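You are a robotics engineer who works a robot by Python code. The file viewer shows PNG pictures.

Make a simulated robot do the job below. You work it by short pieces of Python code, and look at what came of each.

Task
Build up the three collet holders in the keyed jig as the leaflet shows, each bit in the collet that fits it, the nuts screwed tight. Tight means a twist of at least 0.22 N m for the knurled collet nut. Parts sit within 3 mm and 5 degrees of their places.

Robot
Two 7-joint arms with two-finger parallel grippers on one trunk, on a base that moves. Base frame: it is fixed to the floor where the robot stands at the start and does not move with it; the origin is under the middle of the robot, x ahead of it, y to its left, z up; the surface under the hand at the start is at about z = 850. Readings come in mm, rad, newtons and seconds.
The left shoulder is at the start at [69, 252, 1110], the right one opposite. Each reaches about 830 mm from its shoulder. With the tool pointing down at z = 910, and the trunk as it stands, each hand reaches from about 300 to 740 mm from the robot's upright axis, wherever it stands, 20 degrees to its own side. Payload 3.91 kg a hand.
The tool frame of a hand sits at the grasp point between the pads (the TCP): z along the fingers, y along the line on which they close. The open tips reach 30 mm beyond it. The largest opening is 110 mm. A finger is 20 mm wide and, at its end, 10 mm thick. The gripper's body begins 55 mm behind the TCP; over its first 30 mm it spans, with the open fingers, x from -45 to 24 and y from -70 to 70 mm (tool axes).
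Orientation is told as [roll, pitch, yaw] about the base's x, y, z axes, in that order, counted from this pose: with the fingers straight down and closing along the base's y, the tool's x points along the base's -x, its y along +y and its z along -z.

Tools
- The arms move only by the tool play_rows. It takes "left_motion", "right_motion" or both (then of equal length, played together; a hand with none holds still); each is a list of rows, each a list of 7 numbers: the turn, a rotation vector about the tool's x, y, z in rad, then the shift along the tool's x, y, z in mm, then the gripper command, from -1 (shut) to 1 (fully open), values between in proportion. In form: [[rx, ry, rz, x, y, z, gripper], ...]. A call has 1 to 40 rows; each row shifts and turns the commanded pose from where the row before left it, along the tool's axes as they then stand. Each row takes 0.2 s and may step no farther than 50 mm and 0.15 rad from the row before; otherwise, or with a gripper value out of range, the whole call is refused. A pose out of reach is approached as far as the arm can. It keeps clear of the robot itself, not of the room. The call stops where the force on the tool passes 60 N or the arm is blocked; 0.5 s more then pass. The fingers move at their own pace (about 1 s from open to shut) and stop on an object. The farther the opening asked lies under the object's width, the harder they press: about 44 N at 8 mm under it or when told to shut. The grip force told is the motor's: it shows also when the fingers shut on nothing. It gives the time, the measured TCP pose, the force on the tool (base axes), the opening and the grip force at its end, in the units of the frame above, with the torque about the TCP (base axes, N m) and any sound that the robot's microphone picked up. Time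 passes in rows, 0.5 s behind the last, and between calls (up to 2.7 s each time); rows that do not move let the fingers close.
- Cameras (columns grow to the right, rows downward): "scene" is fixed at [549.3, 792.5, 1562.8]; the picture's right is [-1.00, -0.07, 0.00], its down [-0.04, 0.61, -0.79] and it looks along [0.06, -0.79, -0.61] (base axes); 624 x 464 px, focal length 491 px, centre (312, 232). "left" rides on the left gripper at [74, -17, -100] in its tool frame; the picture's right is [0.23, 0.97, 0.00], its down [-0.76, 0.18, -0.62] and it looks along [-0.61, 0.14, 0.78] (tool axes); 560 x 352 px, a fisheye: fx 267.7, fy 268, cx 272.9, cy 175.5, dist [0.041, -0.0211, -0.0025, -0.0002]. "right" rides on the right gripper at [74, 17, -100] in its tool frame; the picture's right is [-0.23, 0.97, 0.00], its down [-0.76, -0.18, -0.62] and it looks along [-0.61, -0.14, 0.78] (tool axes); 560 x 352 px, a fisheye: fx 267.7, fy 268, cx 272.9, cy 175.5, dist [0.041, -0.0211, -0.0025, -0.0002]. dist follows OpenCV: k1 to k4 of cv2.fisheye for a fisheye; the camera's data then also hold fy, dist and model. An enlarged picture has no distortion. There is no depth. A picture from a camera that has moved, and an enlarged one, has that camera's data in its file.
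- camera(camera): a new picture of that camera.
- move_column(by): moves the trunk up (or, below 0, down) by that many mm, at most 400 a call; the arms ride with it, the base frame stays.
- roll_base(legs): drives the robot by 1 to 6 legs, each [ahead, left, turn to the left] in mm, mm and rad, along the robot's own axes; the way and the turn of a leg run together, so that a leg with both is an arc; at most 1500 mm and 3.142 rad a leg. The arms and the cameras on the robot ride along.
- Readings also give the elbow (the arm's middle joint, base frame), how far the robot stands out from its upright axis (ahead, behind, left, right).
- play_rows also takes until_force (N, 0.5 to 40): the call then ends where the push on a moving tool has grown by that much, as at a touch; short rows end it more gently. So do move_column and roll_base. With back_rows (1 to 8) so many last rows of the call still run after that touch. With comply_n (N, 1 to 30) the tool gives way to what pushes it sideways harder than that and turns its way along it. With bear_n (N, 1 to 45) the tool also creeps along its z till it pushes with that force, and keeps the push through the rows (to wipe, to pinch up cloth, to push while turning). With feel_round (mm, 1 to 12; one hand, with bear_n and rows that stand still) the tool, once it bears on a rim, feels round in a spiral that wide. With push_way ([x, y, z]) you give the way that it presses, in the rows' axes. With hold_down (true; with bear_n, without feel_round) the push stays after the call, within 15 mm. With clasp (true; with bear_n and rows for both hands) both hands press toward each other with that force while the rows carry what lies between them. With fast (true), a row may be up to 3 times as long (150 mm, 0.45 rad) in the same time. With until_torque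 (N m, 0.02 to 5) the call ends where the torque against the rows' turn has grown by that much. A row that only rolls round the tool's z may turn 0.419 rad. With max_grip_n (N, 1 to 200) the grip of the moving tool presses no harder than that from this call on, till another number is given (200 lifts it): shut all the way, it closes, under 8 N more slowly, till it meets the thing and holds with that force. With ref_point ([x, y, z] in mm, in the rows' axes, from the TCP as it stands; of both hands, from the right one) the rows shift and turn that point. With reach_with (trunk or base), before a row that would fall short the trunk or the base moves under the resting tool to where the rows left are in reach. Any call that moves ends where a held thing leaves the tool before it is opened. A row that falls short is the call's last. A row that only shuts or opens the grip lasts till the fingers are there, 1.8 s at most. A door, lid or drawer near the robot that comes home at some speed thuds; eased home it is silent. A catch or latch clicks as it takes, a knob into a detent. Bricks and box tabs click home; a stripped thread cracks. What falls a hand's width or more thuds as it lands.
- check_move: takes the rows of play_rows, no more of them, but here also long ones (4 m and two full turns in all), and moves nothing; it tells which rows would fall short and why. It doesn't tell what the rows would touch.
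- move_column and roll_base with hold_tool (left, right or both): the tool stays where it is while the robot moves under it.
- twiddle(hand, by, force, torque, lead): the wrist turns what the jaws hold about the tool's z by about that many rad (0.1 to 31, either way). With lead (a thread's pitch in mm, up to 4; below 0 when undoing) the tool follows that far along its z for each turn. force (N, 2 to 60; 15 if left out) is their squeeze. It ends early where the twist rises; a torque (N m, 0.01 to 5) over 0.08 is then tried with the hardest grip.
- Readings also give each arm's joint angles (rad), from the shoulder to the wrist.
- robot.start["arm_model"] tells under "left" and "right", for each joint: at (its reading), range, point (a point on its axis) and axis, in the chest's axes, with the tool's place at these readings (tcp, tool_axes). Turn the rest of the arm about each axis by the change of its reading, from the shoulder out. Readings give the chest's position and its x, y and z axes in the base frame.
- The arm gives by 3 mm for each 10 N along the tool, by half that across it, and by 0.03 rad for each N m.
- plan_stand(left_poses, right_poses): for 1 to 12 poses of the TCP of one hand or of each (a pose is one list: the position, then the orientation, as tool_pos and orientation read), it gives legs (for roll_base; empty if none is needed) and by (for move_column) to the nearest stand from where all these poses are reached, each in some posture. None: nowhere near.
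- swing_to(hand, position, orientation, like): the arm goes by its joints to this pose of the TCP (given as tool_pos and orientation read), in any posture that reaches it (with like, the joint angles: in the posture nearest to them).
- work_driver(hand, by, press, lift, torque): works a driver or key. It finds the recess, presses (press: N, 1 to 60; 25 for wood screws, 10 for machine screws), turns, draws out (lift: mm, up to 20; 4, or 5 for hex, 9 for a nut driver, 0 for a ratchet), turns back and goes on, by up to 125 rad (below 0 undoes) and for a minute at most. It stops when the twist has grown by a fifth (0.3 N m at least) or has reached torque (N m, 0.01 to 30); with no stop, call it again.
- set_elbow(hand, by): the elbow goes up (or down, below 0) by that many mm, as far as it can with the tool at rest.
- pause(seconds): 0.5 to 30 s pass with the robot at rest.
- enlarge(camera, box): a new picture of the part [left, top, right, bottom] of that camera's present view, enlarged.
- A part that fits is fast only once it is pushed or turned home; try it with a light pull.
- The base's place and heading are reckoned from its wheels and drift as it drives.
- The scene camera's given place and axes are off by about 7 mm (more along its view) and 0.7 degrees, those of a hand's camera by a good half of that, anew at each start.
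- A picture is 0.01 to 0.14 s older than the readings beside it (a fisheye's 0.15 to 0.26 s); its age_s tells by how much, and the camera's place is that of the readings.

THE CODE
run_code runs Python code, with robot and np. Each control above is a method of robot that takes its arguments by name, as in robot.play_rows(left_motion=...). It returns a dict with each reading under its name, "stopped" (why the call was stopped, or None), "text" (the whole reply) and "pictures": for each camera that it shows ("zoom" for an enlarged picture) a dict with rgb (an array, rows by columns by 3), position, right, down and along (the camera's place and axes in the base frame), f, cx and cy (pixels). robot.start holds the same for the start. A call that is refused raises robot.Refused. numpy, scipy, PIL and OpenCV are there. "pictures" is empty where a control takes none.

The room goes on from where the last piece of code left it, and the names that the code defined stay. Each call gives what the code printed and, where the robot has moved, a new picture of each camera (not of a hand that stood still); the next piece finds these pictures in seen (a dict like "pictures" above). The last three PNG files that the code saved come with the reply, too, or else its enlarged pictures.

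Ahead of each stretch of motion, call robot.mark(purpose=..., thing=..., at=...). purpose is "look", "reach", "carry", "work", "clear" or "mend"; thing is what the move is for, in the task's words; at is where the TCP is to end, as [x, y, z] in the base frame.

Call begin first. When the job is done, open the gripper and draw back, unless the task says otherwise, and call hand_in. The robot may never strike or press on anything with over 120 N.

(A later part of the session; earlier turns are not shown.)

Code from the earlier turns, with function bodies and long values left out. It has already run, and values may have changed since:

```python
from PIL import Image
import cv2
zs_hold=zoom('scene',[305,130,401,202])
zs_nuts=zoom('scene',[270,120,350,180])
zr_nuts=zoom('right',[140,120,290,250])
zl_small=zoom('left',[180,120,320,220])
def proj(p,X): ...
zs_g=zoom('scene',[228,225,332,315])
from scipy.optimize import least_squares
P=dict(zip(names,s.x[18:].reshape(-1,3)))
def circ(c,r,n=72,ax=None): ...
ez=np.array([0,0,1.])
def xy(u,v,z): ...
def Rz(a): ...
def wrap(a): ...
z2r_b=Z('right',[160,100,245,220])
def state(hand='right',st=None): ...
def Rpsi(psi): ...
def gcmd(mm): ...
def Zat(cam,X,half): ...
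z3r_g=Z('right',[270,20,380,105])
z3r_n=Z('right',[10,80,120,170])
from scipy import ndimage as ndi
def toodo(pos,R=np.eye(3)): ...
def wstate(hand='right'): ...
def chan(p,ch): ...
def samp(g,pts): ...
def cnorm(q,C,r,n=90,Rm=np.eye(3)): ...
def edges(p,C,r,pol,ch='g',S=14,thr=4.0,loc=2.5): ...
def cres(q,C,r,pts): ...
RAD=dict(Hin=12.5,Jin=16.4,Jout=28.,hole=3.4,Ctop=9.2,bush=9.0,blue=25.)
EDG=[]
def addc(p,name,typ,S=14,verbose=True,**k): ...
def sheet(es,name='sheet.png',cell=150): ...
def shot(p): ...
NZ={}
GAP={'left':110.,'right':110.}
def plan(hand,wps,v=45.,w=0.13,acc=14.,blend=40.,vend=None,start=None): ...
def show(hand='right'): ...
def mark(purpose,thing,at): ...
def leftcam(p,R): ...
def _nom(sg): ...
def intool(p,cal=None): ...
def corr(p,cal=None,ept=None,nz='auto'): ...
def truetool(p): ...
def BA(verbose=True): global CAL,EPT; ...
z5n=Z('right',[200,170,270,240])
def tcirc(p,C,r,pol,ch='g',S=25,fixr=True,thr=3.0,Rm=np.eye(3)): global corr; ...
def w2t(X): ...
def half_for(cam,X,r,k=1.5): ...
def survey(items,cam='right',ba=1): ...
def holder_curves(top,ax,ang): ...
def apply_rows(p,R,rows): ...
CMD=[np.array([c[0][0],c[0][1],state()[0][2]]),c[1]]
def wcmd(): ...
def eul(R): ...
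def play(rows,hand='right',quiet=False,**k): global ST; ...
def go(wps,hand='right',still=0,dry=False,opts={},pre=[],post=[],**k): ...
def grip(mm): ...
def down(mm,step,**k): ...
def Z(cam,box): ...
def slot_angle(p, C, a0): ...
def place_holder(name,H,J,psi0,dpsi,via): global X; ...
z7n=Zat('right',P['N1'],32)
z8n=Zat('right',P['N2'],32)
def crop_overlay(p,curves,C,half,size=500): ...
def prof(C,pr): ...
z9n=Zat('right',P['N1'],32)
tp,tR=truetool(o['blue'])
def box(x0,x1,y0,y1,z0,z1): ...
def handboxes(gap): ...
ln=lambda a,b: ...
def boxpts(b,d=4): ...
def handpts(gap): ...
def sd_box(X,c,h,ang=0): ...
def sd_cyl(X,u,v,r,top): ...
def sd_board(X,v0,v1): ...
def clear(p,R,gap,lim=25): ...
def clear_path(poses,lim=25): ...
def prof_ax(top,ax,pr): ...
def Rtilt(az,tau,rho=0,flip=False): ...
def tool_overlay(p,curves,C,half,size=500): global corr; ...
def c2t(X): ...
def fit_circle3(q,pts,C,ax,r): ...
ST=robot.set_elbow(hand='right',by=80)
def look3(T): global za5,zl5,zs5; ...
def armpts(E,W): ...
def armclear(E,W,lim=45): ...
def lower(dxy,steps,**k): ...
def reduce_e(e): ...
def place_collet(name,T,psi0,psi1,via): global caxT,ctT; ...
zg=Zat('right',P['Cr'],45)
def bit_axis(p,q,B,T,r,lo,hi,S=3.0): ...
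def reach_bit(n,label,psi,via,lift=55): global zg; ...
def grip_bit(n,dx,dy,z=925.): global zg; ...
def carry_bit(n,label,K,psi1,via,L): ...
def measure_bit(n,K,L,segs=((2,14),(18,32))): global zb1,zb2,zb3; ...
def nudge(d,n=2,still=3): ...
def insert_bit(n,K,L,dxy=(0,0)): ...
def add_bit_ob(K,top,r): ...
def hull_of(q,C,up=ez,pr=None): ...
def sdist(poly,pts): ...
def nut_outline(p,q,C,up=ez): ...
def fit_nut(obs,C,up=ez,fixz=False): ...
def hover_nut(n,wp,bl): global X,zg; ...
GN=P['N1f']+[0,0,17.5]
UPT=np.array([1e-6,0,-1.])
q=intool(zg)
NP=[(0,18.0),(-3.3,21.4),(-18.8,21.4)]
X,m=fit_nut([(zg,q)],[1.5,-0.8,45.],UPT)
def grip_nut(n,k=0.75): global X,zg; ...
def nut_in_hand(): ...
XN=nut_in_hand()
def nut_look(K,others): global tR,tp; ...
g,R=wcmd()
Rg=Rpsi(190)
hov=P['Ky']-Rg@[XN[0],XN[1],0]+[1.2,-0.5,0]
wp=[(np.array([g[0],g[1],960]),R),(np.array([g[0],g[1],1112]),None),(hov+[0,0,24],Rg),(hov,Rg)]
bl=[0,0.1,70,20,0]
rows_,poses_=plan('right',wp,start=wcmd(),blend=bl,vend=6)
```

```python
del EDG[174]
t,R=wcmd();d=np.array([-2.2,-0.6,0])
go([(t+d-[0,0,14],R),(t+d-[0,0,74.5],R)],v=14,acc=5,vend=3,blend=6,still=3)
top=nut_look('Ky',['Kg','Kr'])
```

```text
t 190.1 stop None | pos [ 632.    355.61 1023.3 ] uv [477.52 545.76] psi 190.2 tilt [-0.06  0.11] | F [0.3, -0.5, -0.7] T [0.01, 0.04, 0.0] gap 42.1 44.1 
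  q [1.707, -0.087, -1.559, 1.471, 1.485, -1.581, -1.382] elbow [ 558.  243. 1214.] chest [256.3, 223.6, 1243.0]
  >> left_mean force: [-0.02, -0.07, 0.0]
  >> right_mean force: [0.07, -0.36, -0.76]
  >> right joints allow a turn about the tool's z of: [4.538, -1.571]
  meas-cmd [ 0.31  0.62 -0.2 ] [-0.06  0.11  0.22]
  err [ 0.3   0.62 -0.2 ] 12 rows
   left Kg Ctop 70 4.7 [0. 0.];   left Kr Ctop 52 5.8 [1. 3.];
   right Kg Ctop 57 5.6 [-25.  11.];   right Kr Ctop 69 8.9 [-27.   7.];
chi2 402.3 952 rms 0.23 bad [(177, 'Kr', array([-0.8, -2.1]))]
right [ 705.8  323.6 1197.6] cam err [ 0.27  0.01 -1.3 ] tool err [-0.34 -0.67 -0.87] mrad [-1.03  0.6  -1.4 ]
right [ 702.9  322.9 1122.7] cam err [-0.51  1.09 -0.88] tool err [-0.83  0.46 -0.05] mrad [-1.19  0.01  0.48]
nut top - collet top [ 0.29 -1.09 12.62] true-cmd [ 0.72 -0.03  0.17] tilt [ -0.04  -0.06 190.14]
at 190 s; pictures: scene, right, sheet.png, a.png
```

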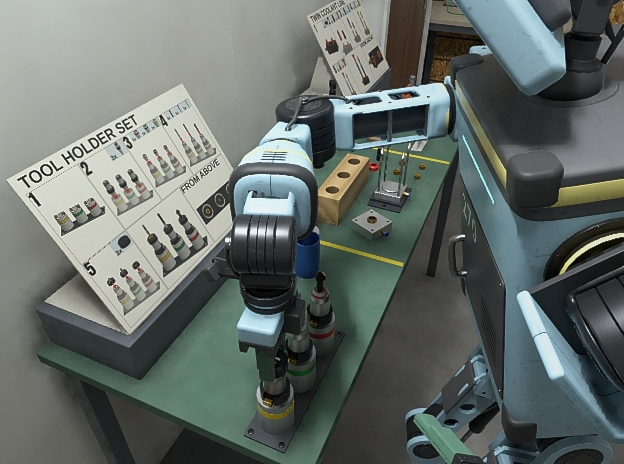

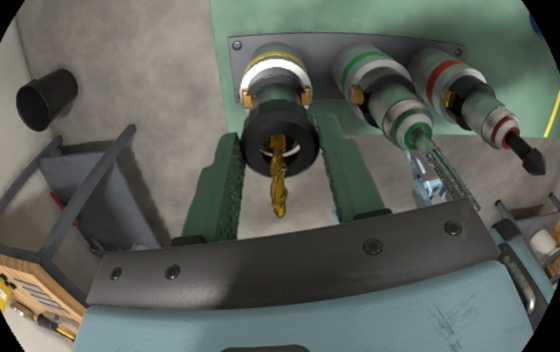

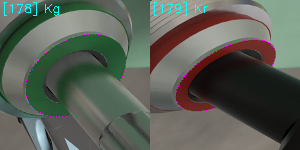

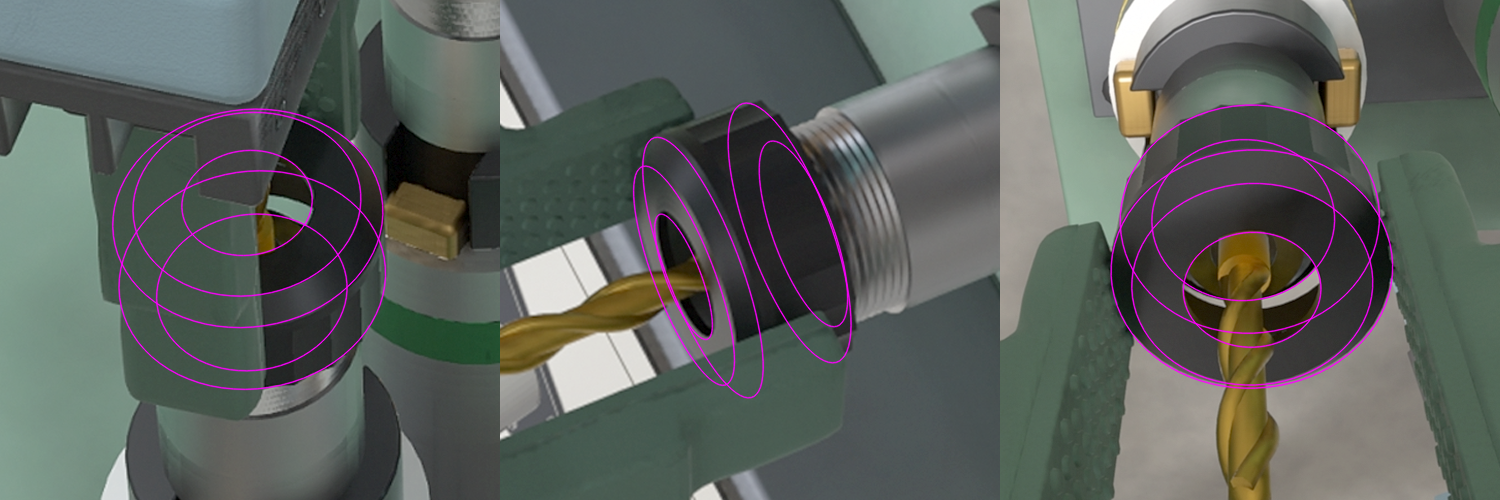

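```python
del EDG[177]
NP=[(0,18.0),(-3.3,21.4),(-19.6,21.4)]
def survey(items,cam='right',ba=1):
    n0=len(EDG);out={}
    for n in items:
        ty={'J':['Jin','Jout'],'H':['Hin'],'T':['Hin'],'C':['Ctop'],'K':['Ctop'],'p':['hole'],'b':['blue']}[n[0]]
        p=Zat(cam,P[n],half_for(cam,P[n],RAD[ty[-1]]));out[n]=p
        if cam=='left':
            if shot(p) not in NZ: NZ[shot(p)]=NZ[[k for k in NZ if k[0]=='left'][-1]].copy()
            continue
        for t in ty: addc(p,n,t,S=36)
    if len(EDG)>n0: print();sheet(EDG[n0:])
    if ba: BA(ba-1)
    return out
Rm=wcmd()[1]
rows=[[0,0,0,*map(float,Rm.T@np.array(d)),-1] for d in [(-0.25,0.9,-0.3),(0,0,-0.7)]+[(0,0,-1.2)]*9]
play(rows,until_force=5)
top=nut_look('Ky',['Kg','Kr'])
```

```text
t 192.3 stop stopped in row 8 (right hand): the force on the tool changed by as much as was asked; the commanded pose now lies on the row's line, as far along as the tool got | pos [ 632.01  356.49 1018.3 ] uv [477.24 546.6 ] psi 190.2 tilt [-0.06  0.23] | F [2.2, -0.1, -0.1] T [-0.05, 0.01, -0.01] gap 42.1 43.8 
  q [1.698, -0.093, -1.564, 1.466, 1.475, -1.574, -1.381] elbow [ 561.  244. 1207.] chest [256.5, 223.6, 1243.0]
  >> right joints allow a turn about the tool's z of: [4.538, -1.571]
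  >> stopped in row 8 (right hand): the force on the tool changed by as much as was asked; the commanded pose now lies on the row's line, as far along as the tool got
  meas-cmd [0.65 0.72 0.  ] [-0.06  0.23  0.22]
   right Kg Ctop 55 5.2 [-26.   4.];   right Kr Ctop 68 8.9 [-26.   3.];
chi2 388.6 964 rms 0.19 bad []
right [ 702.9  322.9 1122.7] cam err [-0.38  1.07 -0.84] tool err [-0.69  0.44 -0.01] mrad [-1.08  0.02  0.46]
right [ 702.3  324.7 1117.6] cam err [-0.45  1.31 -1.08] tool err [-0.43 -0.14 -0.1 ] mrad [-0.65  0.09 -0.01]
nut top - collet top [0.04 0.35 7.44] true-cmd [0.58 0.55 0.24] tilt [ -0.01   0.11 190.14]
at 192 s; pictures: scene, right, sheet.png, a.png
```

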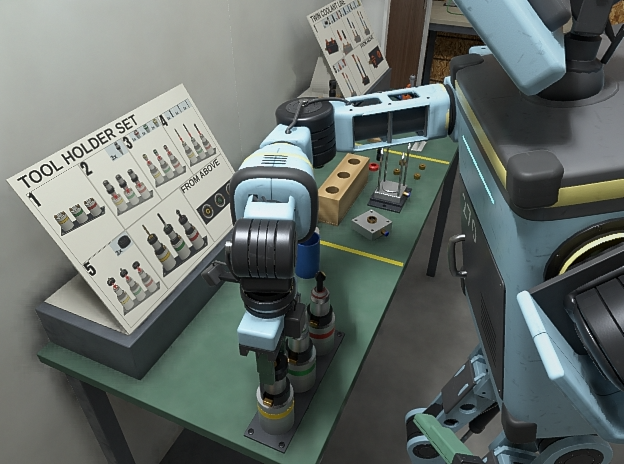

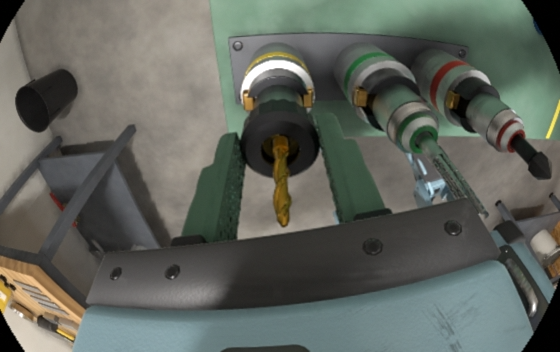

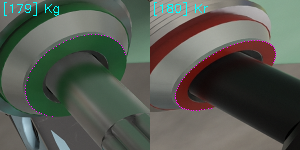

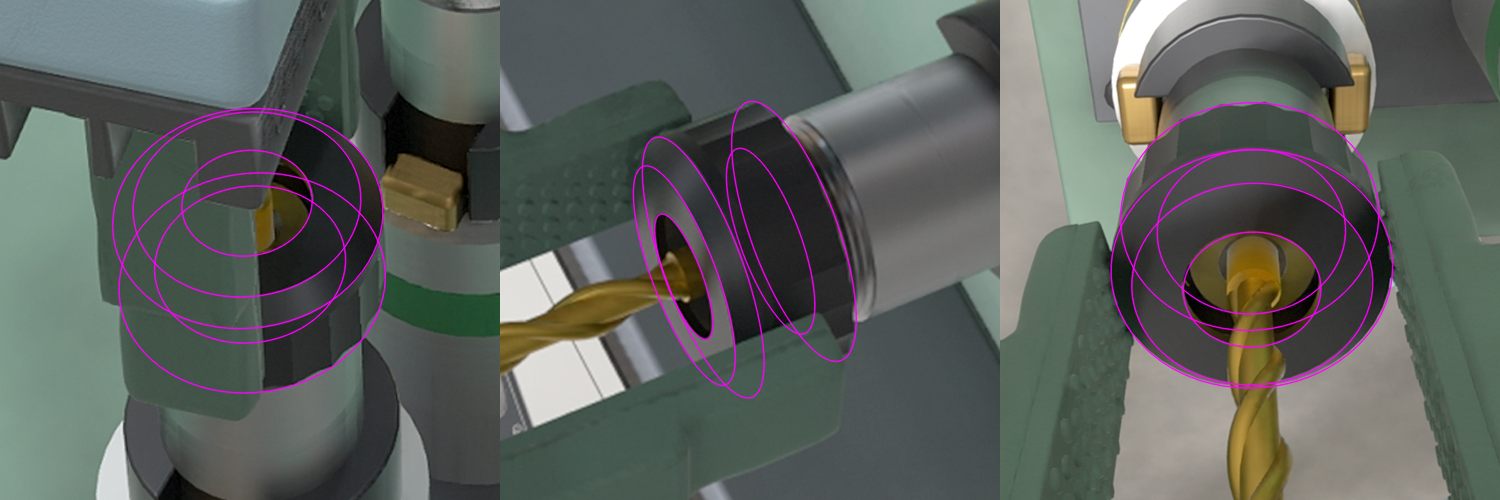

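```python
def resync(z=True,yaw=True):
    p,R=state()
    if z: CMD[0]=np.array([CMD[0][0],CMD[0][1],p[2]])
    if yaw:
        a=wrap(np.radians(eul(R)[2]-eul(CMD[1])[2]));CMD[1]=Rz(a)@CMD[1]
def turn_rows(tot,g,mx=0.4):
    n=int(np.ceil(abs(tot)/mx))+2;w=np.ones(n);w[[0,-1]]=0.35;w[[1,-2]]=0.7;w*=tot/w.sum();return [[0,0,float(a),0,0,0,g] for a in w]
def stroke(tot,mx=0.3,ref=None,**k):
    global ST
    rows=turn_rows(tot,-1,mx)
    if ref is not None: k['ref_point']=[float(ref[0]),float(ref[1]),0.]
    R1=CMD[1].copy();ST=robot.play_rows(right_motion=rows,**k)
    CMD[1]=CMD[1]@Rz(tot);resync(True,bool(ST['stopped']))
    if ref is not None: r_=np.array([ref[0],ref[1],0]);CMD[0]=CMD[0]+R1@r_-CMD[1]@r_
    show();print('  meas-cmd',state()[0]-CMD[0],eul(state()[1])-eul(CMD[1]))
mark('work','collet nut',P['Ky']+[0,0,20])
stroke(4.2,ref=(XN[0],0),bear_n=5,until_torque=0.3)
top=nut_look('Ky',['Kg','Kr'])
```

```text
t 196.1 stop None | pos [ 630.49  358.21 1017.2 ] uv [475.23 547.71] psi -50.2 tilt [ 0.29 -0.11] | F [3.9, -0.4, 5.4] T [-0.04, 0.0, 0.02] gap 42.1 43.9 
  q [1.407, -0.141, -1.251, 1.468, 1.129, -1.876, 2.733] elbow [ 532.  253. 1126.] chest [256.4, 223.4, 1243.0]
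  >> right joints allow a turn about the tool's z of: [0.349, -5.76]
  meas-cmd [-0.16  1.94  0.  ] [ 0.29 -0.11  0.45]
  none Kg Ctop
  none Kr Ctop
chi2 388.6 964 rms 0.19 bad []
right [ 702.9  322.9 1122.7] cam err [-0.38  1.07 -0.84] tool err [-0.69  0.44 -0.01] mrad [-1.08  0.02  0.46]
right [ 702.3  324.7 1117.6] cam err [-0.45  1.31 -1.08] tool err [-0.43 -0.14 -0.1 ] mrad [-0.65  0.09 -0.01]
nut top - collet top [-1.79  0.56  6.27] true-cmd [-1.09  0.98  0.17] tilt [  0.36   0.02 -50.13]
at 196 s; pictures: scene, right, a.png
```

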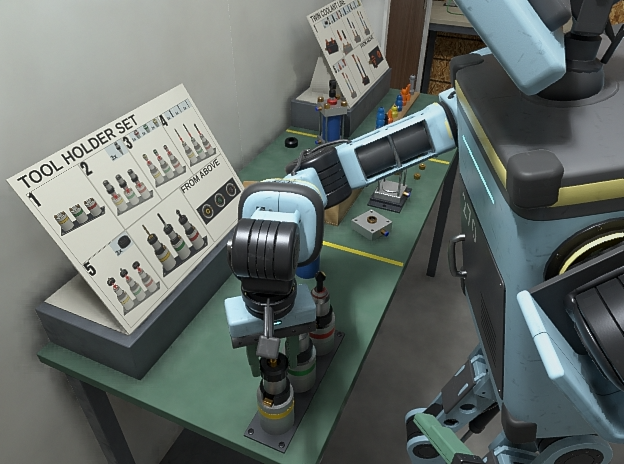

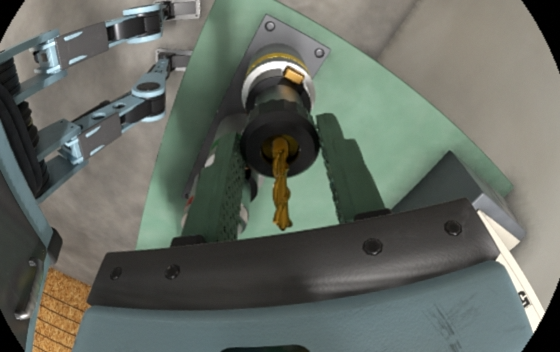

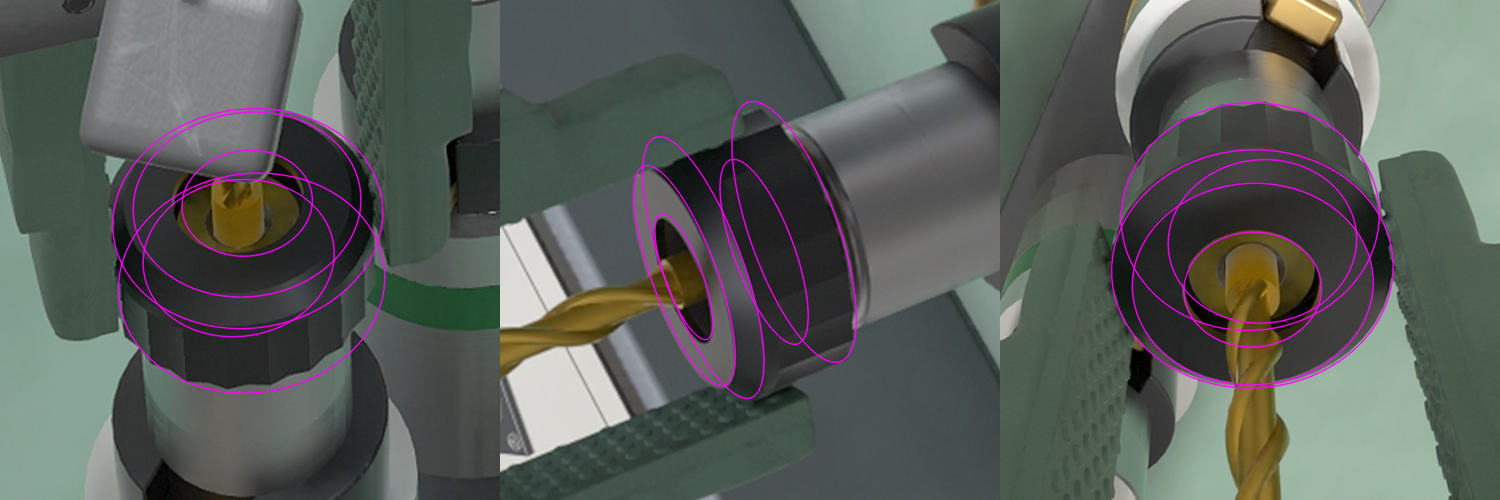

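```python
ST=robot.twiddle(hand='right',by=30,force=20,torque=0.4,lead=1.5);show();GAP['right']=ST['right_finger_gap']
resync();print(state()[0]-CMD[0])
def nut_height(K):
    zs=Zat('scene',P[K]-[0,0,8],30);zl=Zat('left',P[K]-[0,0,8],32);zr=Z('right',[205,70,360,225]);survey([K],cam='left',ba=0)
    cs=prof(P[K],NP+[(0,10.3)])
    Image.fromarray(np.hstack([crop_overlay(p,cs,P[K]-[0,0,10],36) for p in (zs,zl)]+[cv2.resize((255*(zr['rgb']/255.)**.7).astype(np.uint8),(500,500))])).save('a.png')
nut_height('Ky')
```

```text
t 255.5 stop the twist at the wrist rose to the torque asked for | pos [ 631.59  356.82 1012.1 ] uv [476.73 546.77] psi 60.8 tilt [-0.06 -0.11] | F [0.6, -0.1, 0.0] T [-0.01, 0.03, 0.02] gap 64.3 0.0 
  q [1.372, -0.147, -1.227, 1.461, 1.089, -1.895, 0.777] elbow [ 529.  251. 1118.] chest [256.3, 223.6, 1243.0]
  >> left_mean force: [-0.09, -0.13, -0.08]
  >> right_mean force: [-0.06, -0.07, 0.15]
  >> fingers rolled: 21.014
  >> strokes: 9
[0.94 0.54 0.  ]
at 256 s; pictures: scene, right, a.png
```

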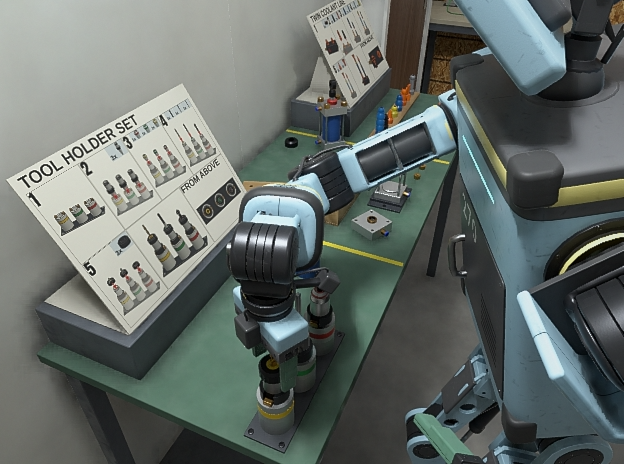

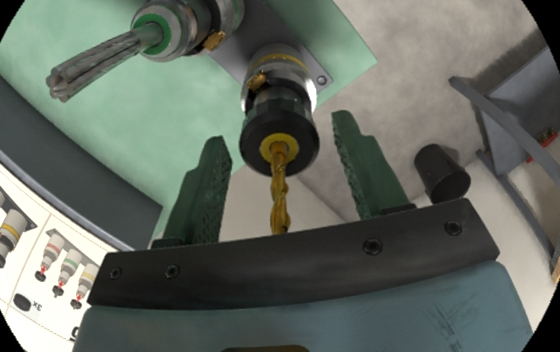

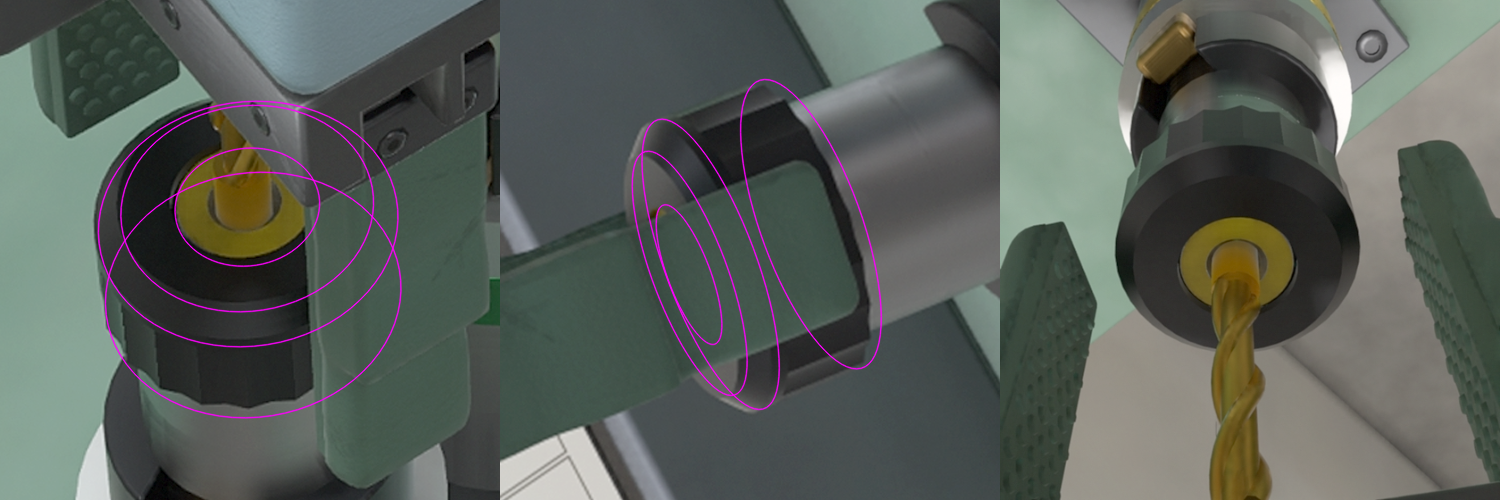

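```python
g,R=wcmd();mark('clear','collet nut',g+[0,0,100])
GN=P['N2f']+[0,0,17.5]
hover_nut('N2f',[(g+[0,0,115],R,64),(xy(560,270,1115),None),(xy(650,40,1100),None),(GN+[0,0,185],Rpsi(0),60),(GN+[0,0,28],Rpsi(0),60)],[0,28,100,100,75,0])
```

```text
29 {'finger-Ty': (16.0, 0), 'finger-bitKy': (27.5, 0), 'body-bitKy': (23.9, 0), 'finger-bitKg': (31.9, 5), 'body-cyl': (30.1, 25), 'finger-table': (34.9, 28)} {'finger-table': 6.9, 'body-cyl': 30.1}
t 262.0 stop None | pos [ 624.5  -480.42  914.  ] uv [ 748.84 -245.05] psi -0.1 tilt [0.   0.06] | F [0.5, -0.5, 0.3] T [0.0, 0.01, 0.02] gap 61.5 0.1 
  q [1.375, 1.442, -1.55, 1.061, 1.723, -1.203, -0.028] elbow [ 459. -210. 1208.] chest [256.8, 223.6, 1242.4]
  >> left_mean force: [-0.21, -0.3, 0.23]
  >> right_mean force: [0.04, 0.56, -0.33]
  >> right joints allow a turn about the tool's z of: [2.967, -2.967]
  meas-cmd [-1.07 -0.02  0.07] [-0.    0.06 -0.07]
  err [-1.07 -0.03  0.07] 32 rows
[-0.  -0.  45.5] [-2.09 -0.36 45.89] 1.08
at 262 s; pictures: scene, right, a.png
```

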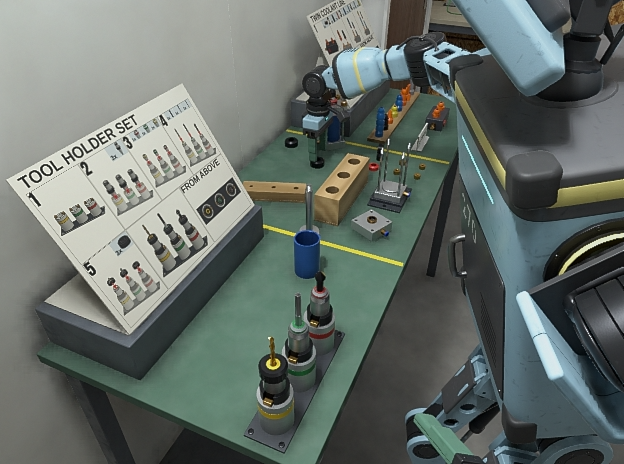

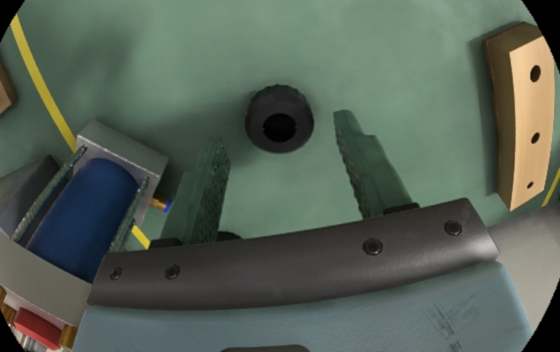

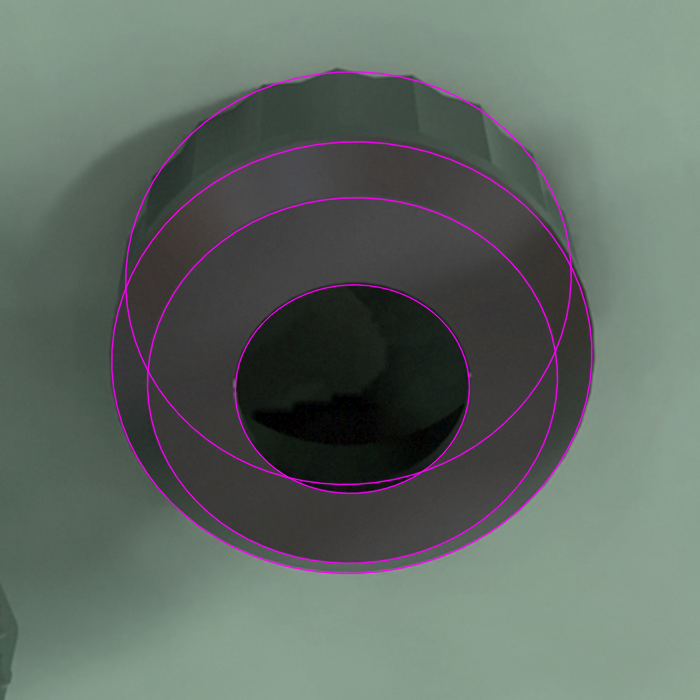

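```python
def grip_nut(n,k=0.75):
    global zg,X,XN
    t,R=wcmd();zt=0.5*(c2t(P[n])[2]+w2t(P[n])[2]);X,m=fit_nut([(zg,intool(zg))],[X[0],X[1],zt],UPT,True);print('fixed z',X,m)
    GC=t+R@(np.array([k*X[0],k*(X[1]+0.2),X[2]-17.9]))
    go([(GC+[0,0,18],R),(GC,R)],v=8,acc=4,vend=2.5,blend=5)
    X=nut_in_hand();assert np.abs(X-[0,0,17.9]).max()<2.2
    play(([[0,0,0,float(0.7*X[0]),float(0.7*(X[1]+0.2)),0,gcmd(52)]] if np.hypot(X[0],X[1]+0.2)>0.8 else [])+grip(0))
    XN=nut_in_hand();assert 40<ST['right_finger_gap']<44
z13=Z('right',[0,100,200,330])
grip_nut('N2f')
g,R=wcmd();Rg=Rpsi(190);hov=P['Kr']-Rg@[XN[0],XN[1],0];hov[2]=1079
wp=[(np.array([g[0],g[1],1020]),R),(np.array([g[0],g[1],1095]),None),(xy(620,70,1100),Rpsi(100)),(hov+[0,0,26],Rg),(hov,Rg)];bl=[0,0.1,37,100,22,0]
rows_,poses_=plan('right',wp,start=wcmd(),blend=bl,vend=6,w=0.14);print(len(rows_),clear_path([(p,R_,43) for p,R_,_ in poses_],45))
mark('carry','collet nut',P['Kr']+[0,0,24])
r=go(wp,blend=bl,vend=6,w=0.14,still=4)
if r: top=nut_look('Kr',['Kg','Kr'])
```

```text
fixed z [-1.85 -0.33 45.53] 0.86
t 263.4 stop None | pos [ 627.   -480.81  886.8 ] uv [ 751.32 -244.59] psi -0.1 tilt [0.   0.06] | F [0.1, 0.7, 0.3] T [0.0, 0.01, -0.02] gap 61.5 0.1 
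  q [1.316, 1.391, -1.56, 0.993, 1.761, -1.143, -0.059] elbow [ 474. -204. 1199.] chest [256.8, 223.6, 1242.4]
  >> right joints allow a turn about the tool's z of: [2.967, -2.793]
  meas-cmd [0.16 0.14 0.5 ] [-0.    0.06 -0.07]
  err [0.16 0.14 0.5 ] 6 rows
nut in hand [ 1.91  0.38 17.74] 81 0.13
t 264.5 stop None | pos [ 625.3  -479.92  886.2 ] uv [ 749.42 -244.31] psi -0.1 tilt [-0.11  0.06] | F [0.5, -0.7, -0.2] T [-0.02, -0.02, 0.01] gap 42.0 43.8 
  q [1.314, 1.396, -1.56, 1.004, 1.759, -1.141, -0.054] elbow [ 469. -202. 1198.] chest [256.8, 223.6, 1242.4]
  >> right joints allow a turn about the tool's z of: [2.967, -2.967]
  meas-cmd [-0.42  0.21 -0.1 ] [-0.11  0.06 -0.07]
nut in hand [ 0.38 -0.25 16.97] 76 0.14
33 {'finger-table': (16.4, 0), 'body-cyl': (30.4, 0), 'wrist-cyl': (41.9, 0), 'finger-bitKr': (16.8, 32), 'finger-bitKg': (43.6, 32)}
t 272.0 stop None | pos [ 572.88  196.26 1078.1 ] uv [474.84 375.83] psi 189.8 tilt [0.11 0.17] | F [-0.5, 0.6, -1.6] T [0.0, -0.01, 0.0] gap 42.0 44.2 
  q [1.714, 0.375, -1.408, 2.124, 1.583, -1.724, -1.189] elbow [ 609.   97. 1221.] chest [255.2, 223.8, 1244.3]
  >> left_mean force: [0.09, -0.25, -0.3]
  >> right_mean force: [0.05, 0.2, -0.82]
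  >> right joints allow a turn about the tool's z of: [4.189, -1.745]
  meas-cmd [-1.22  0.4  -0.9 ] [ 0.11  0.17 -0.19]
  err [-1.22  0.4  -0.9 ] 37 rows
   right Kg Ctop 67 9.3 [-8.  7.];   right Kr Ctop 51 6.7 [-23.   5.];
chi2 405.3 979 rms 0.21 bad []
right [ 702.3  324.7 1117.6] cam err [-0.46  1.13 -1.04] tool err [-0.45 -0.31 -0.06] mrad [-0.53  0.06 -0.02]
right [ 642.4  164.6 1177.3] cam err [-0.68  1.98 -2.09] tool err [ 0.31  0.69 -0.59] mrad [-0.64  0.36 -0.99]
nut top - collet top [-1.23 -0.59 69.41] true-cmd [-1.2  -0.4   0.36] tilt [  0.12  -0.   189.77]
at 272 s; pictures: scene, right, sheet.png, a.png
```

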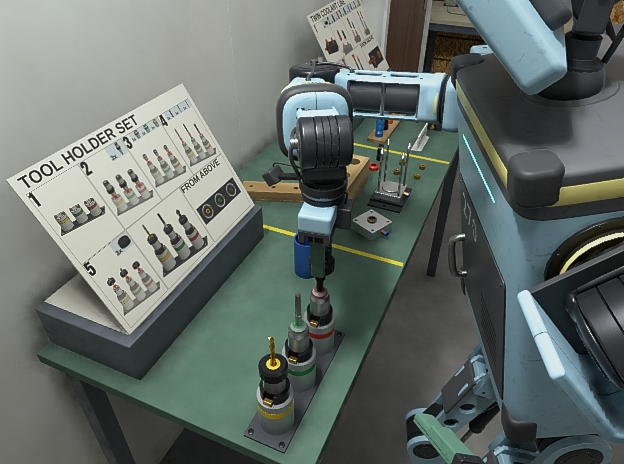

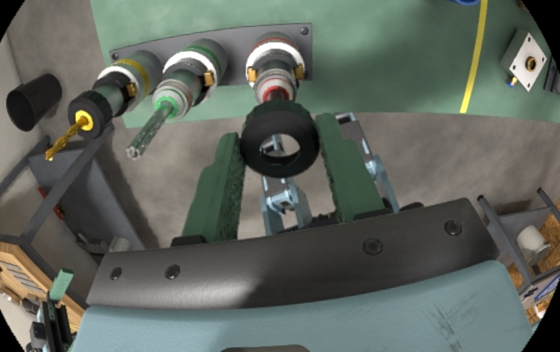

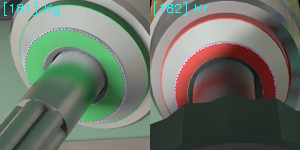

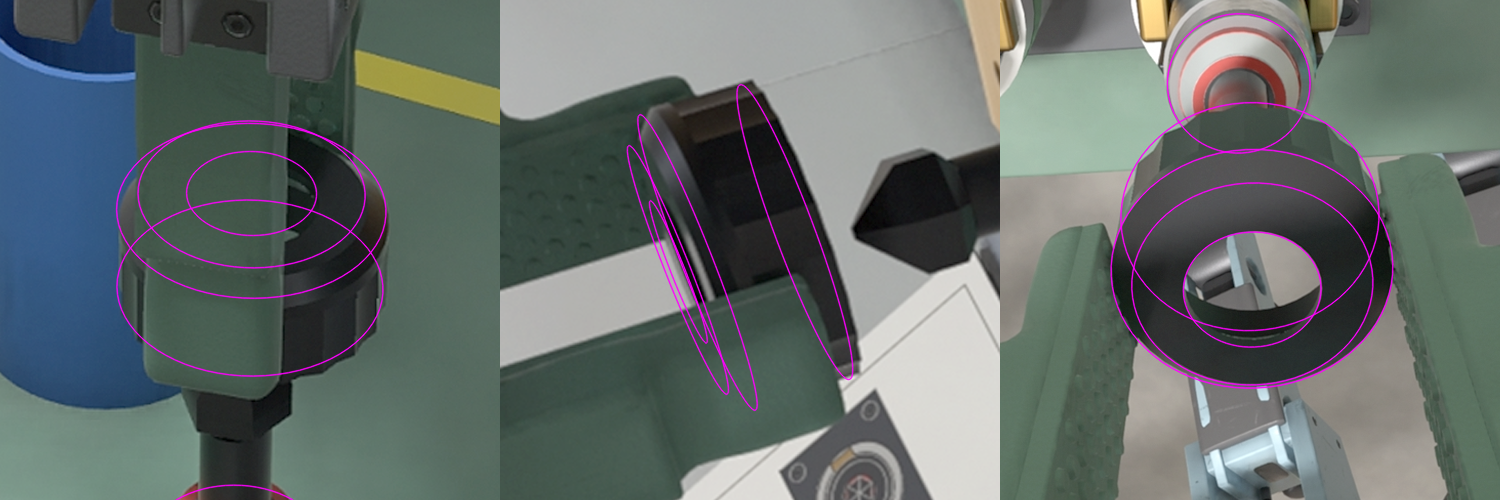

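```python
lower((1.2,0.5),[3,4.5]+[5]*3+[4]*6+[4.5,3.3,1.5],until_force=4)
top=nut_look('Kr',['Kg'])
```

```text
t 275.1 stop None | pos [ 575.31  195.89 1023.7 ] uv [477.25 376.28] psi 189.8 tilt [0.11 0.06] | F [-0.4, -0.2, -1.5] T [-0.01, -0.01, 0.01] gap 42.0 44.1 
  q [1.621, 0.386, -1.496, 2.115, 1.447, -1.663, -1.215] elbow [ 609.   93. 1190.] chest [255.2, 223.9, 1244.3]
  >> right joints allow a turn about the tool's z of: [4.189, -1.745]
  meas-cmd [-0.02 -0.49  0.5 ] [ 0.11  0.06 -0.19]
   right Kg Ctop 72 9.5 [  4. -21.];
chi2 416.9 991 rms 0.21 bad []
right [ 642.4  164.6 1177.3] cam err [-0.62  1.99 -2.04] tool err [ 0.38  0.7  -0.53] mrad [-0.66  0.39 -0.98]
right [ 646.5  164.1 1121.8] cam err [ 0.58  0.61 -2.46] tool err [-0.53 -0.17 -0.71] mrad [ 0.38 -0.01 -0.14]
nut top - collet top [ 1.69  0.29 14.25] true-cmd [ 0.48 -0.04  1.  ] tilt [  0.08   0.03 189.82]
at 275 s; pictures: scene, right, sheet.png, a.png
```

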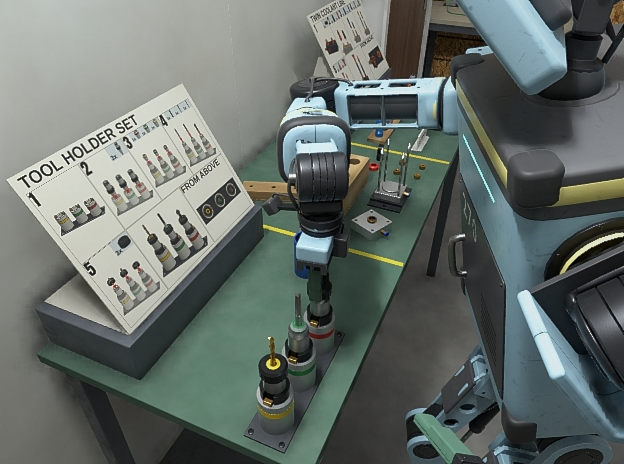

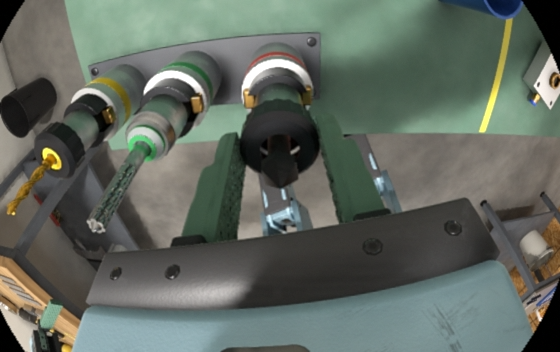

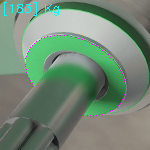

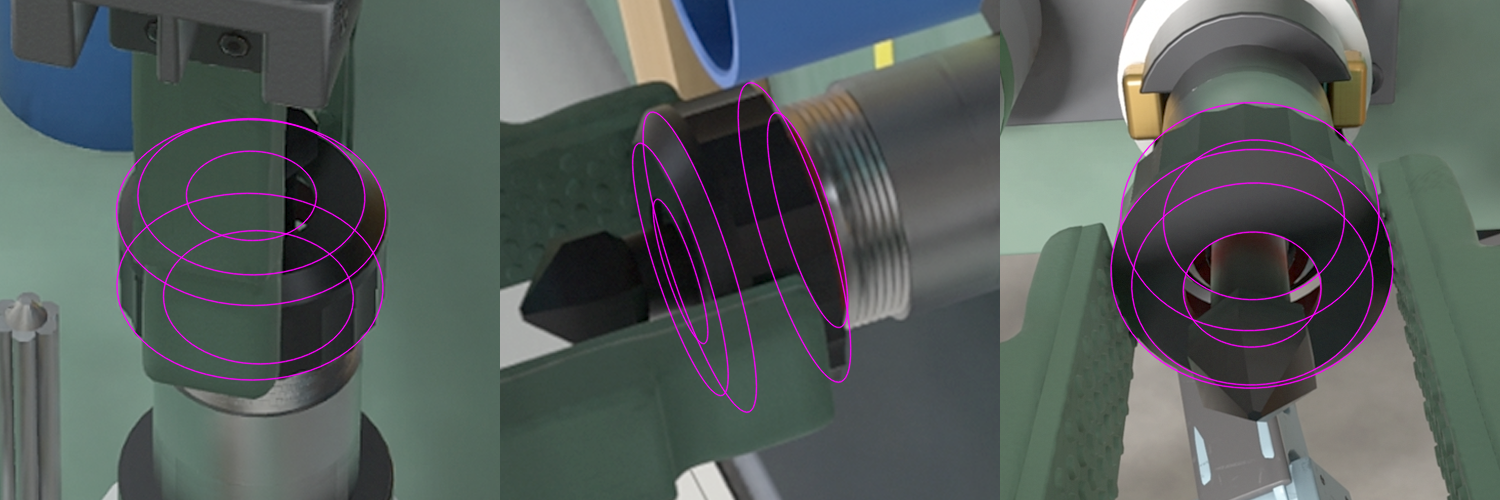

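```python
def set_nut(K,others,dxy):
    Rm=wcmd()[1]
    play([[0,0,0,*map(float,Rm.T@np.array(d)),-1] for d in [(dxy[0],dxy[1],-0.4),(0,0,-0.9)]+[(0,0,-1.3)]*9],until_force=5)
    return nut_look(K,others)
top=set_nut('Kr',['Kg'],(-1.1,-0.2))
if abs(top[2]-P['Kr'][2]-7.4)<1.2:
    mark('work','collet nut',P['Kr']+[0,0,20])
    stroke(3.3,ref=(XN[0],0),bear_n=5,until_torque=0.3)
    nut_height('Kr')
```

```text
t 277.3 stop stopped in row 8 (right hand): the force on the tool changed by as much as was asked; the commanded pose now lies on the row's line, as far along as the tool got | pos [ 575.61  195.96 1017.1 ] uv [477.5  376.45] psi 189.8 tilt [0.06 0.06] | F [0.1, -0.6, 0.8] T [0.09, -0.01, -0.08] gap 42.0 43.6 
  q [1.611, 0.387, -1.503, 2.117, 1.431, -1.656, -1.213] elbow [ 606.   95. 1184.] chest [255.2, 223.8, 1244.3]
  >> right joints allow a turn about the tool's z of: [4.189, -1.745]
  >> stopped in row 8 (right hand): the force on the tool changed by as much as was asked; the commanded pose now lies on the row's line, as far along as the tool got
  meas-cmd [ 1.38 -0.2   0.  ] [ 0.06  0.06 -0.19]
   right Kg Ctop 71 9.8 [-11.   2.];
chi2 419.0 1003 rms 0.21 bad []
right [ 646.5  164.1 1121.8] cam err [ 0.55  0.58 -2.46] tool err [-0.56 -0.2  -0.7 ] mrad [ 0.4  -0.02 -0.15]
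right [ 644.8  164.2 1117.3] cam err [-0.03  1.12 -0.22] tool err [ 0.15  0.1  -0.33] mrad [0.   0.11 0.1 ]
nut top - collet top [0.56 0.15 7.63] true-cmd [0.46 0.   0.46] tilt [ -0.06  -0.01 189.83]
t 280.3 stop None | pos [ 573.21  195.37 1016.5 ] uv [475.45 375.09] psi 0.8 tilt [ 0.11 -0.06] | F [0.5, -0.3, 5.5] T [0.02, -0.02, 0.05] gap 42.0 43.8 
  q [1.377, 0.347, -1.278, 2.117, 1.306, -1.887, 2.037] elbow [ 588.   96. 1121.] chest [254.9, 223.9, 1244.4]
  >> right joints allow a turn about the tool's z of: [0.873, -5.061]
  meas-cmd [-1.75 -0.61  0.  ] [ 0.11 -0.06 -0.13]
at 280 s; pictures: scene, right, sheet.png, a.png
```

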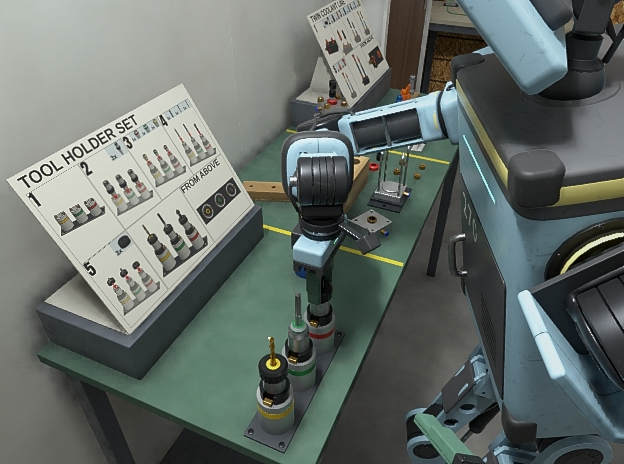

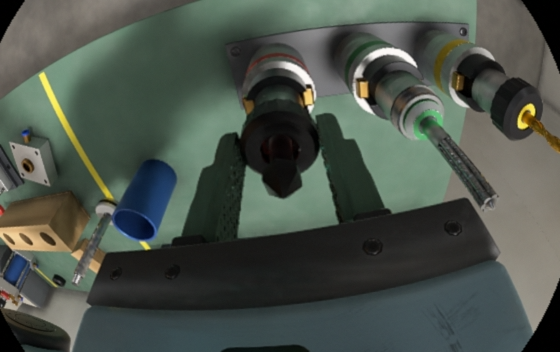

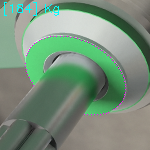

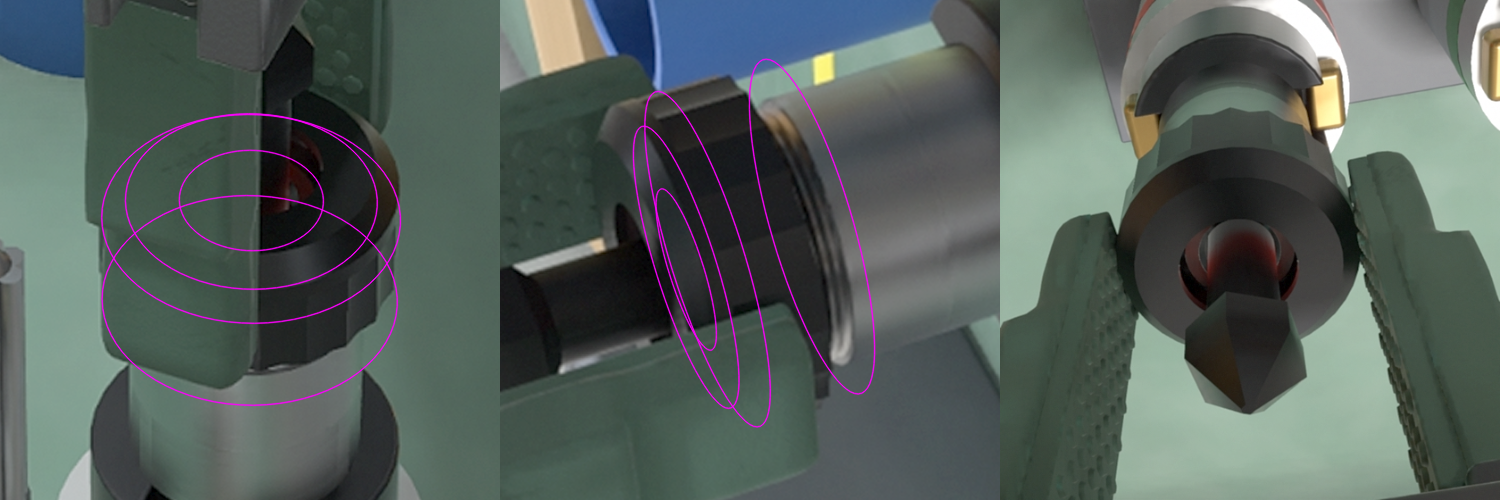

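```python
ST=robot.twiddle(hand='right',by=30,force=20,torque=0.4,lead=1.5);show();GAP['right']=ST['right_finger_gap']
resync();print(state()[0]-CMD[0])
nut_height('Kr')
```

```text
t 340.6 stop the twist at the wrist rose to the torque asked for | pos [ 576.11  196.28 1011.7 ] uv [477.87 376.91] psi 65.7 tilt [-0.06  0.11] | F [0.0, -0.6, -0.4] T [-0.01, 0.0, -0.01] gap 64.2 0.1 
  q [1.377, 0.347, -1.295, 2.11, 1.295, -1.873, 0.901] elbow [ 588.   96. 1121.] chest [255.0, 223.9, 1244.4]
  >> left_mean force: [0.1, -0.33, -0.33]
  >> right_mean force: [-0.23, 0.0, -0.06]
  >> fingers rolled: 21.764
  >> strokes: 9
[1.15 0.29 0.  ]
at 341 s; pictures: scene, right, a.png
```

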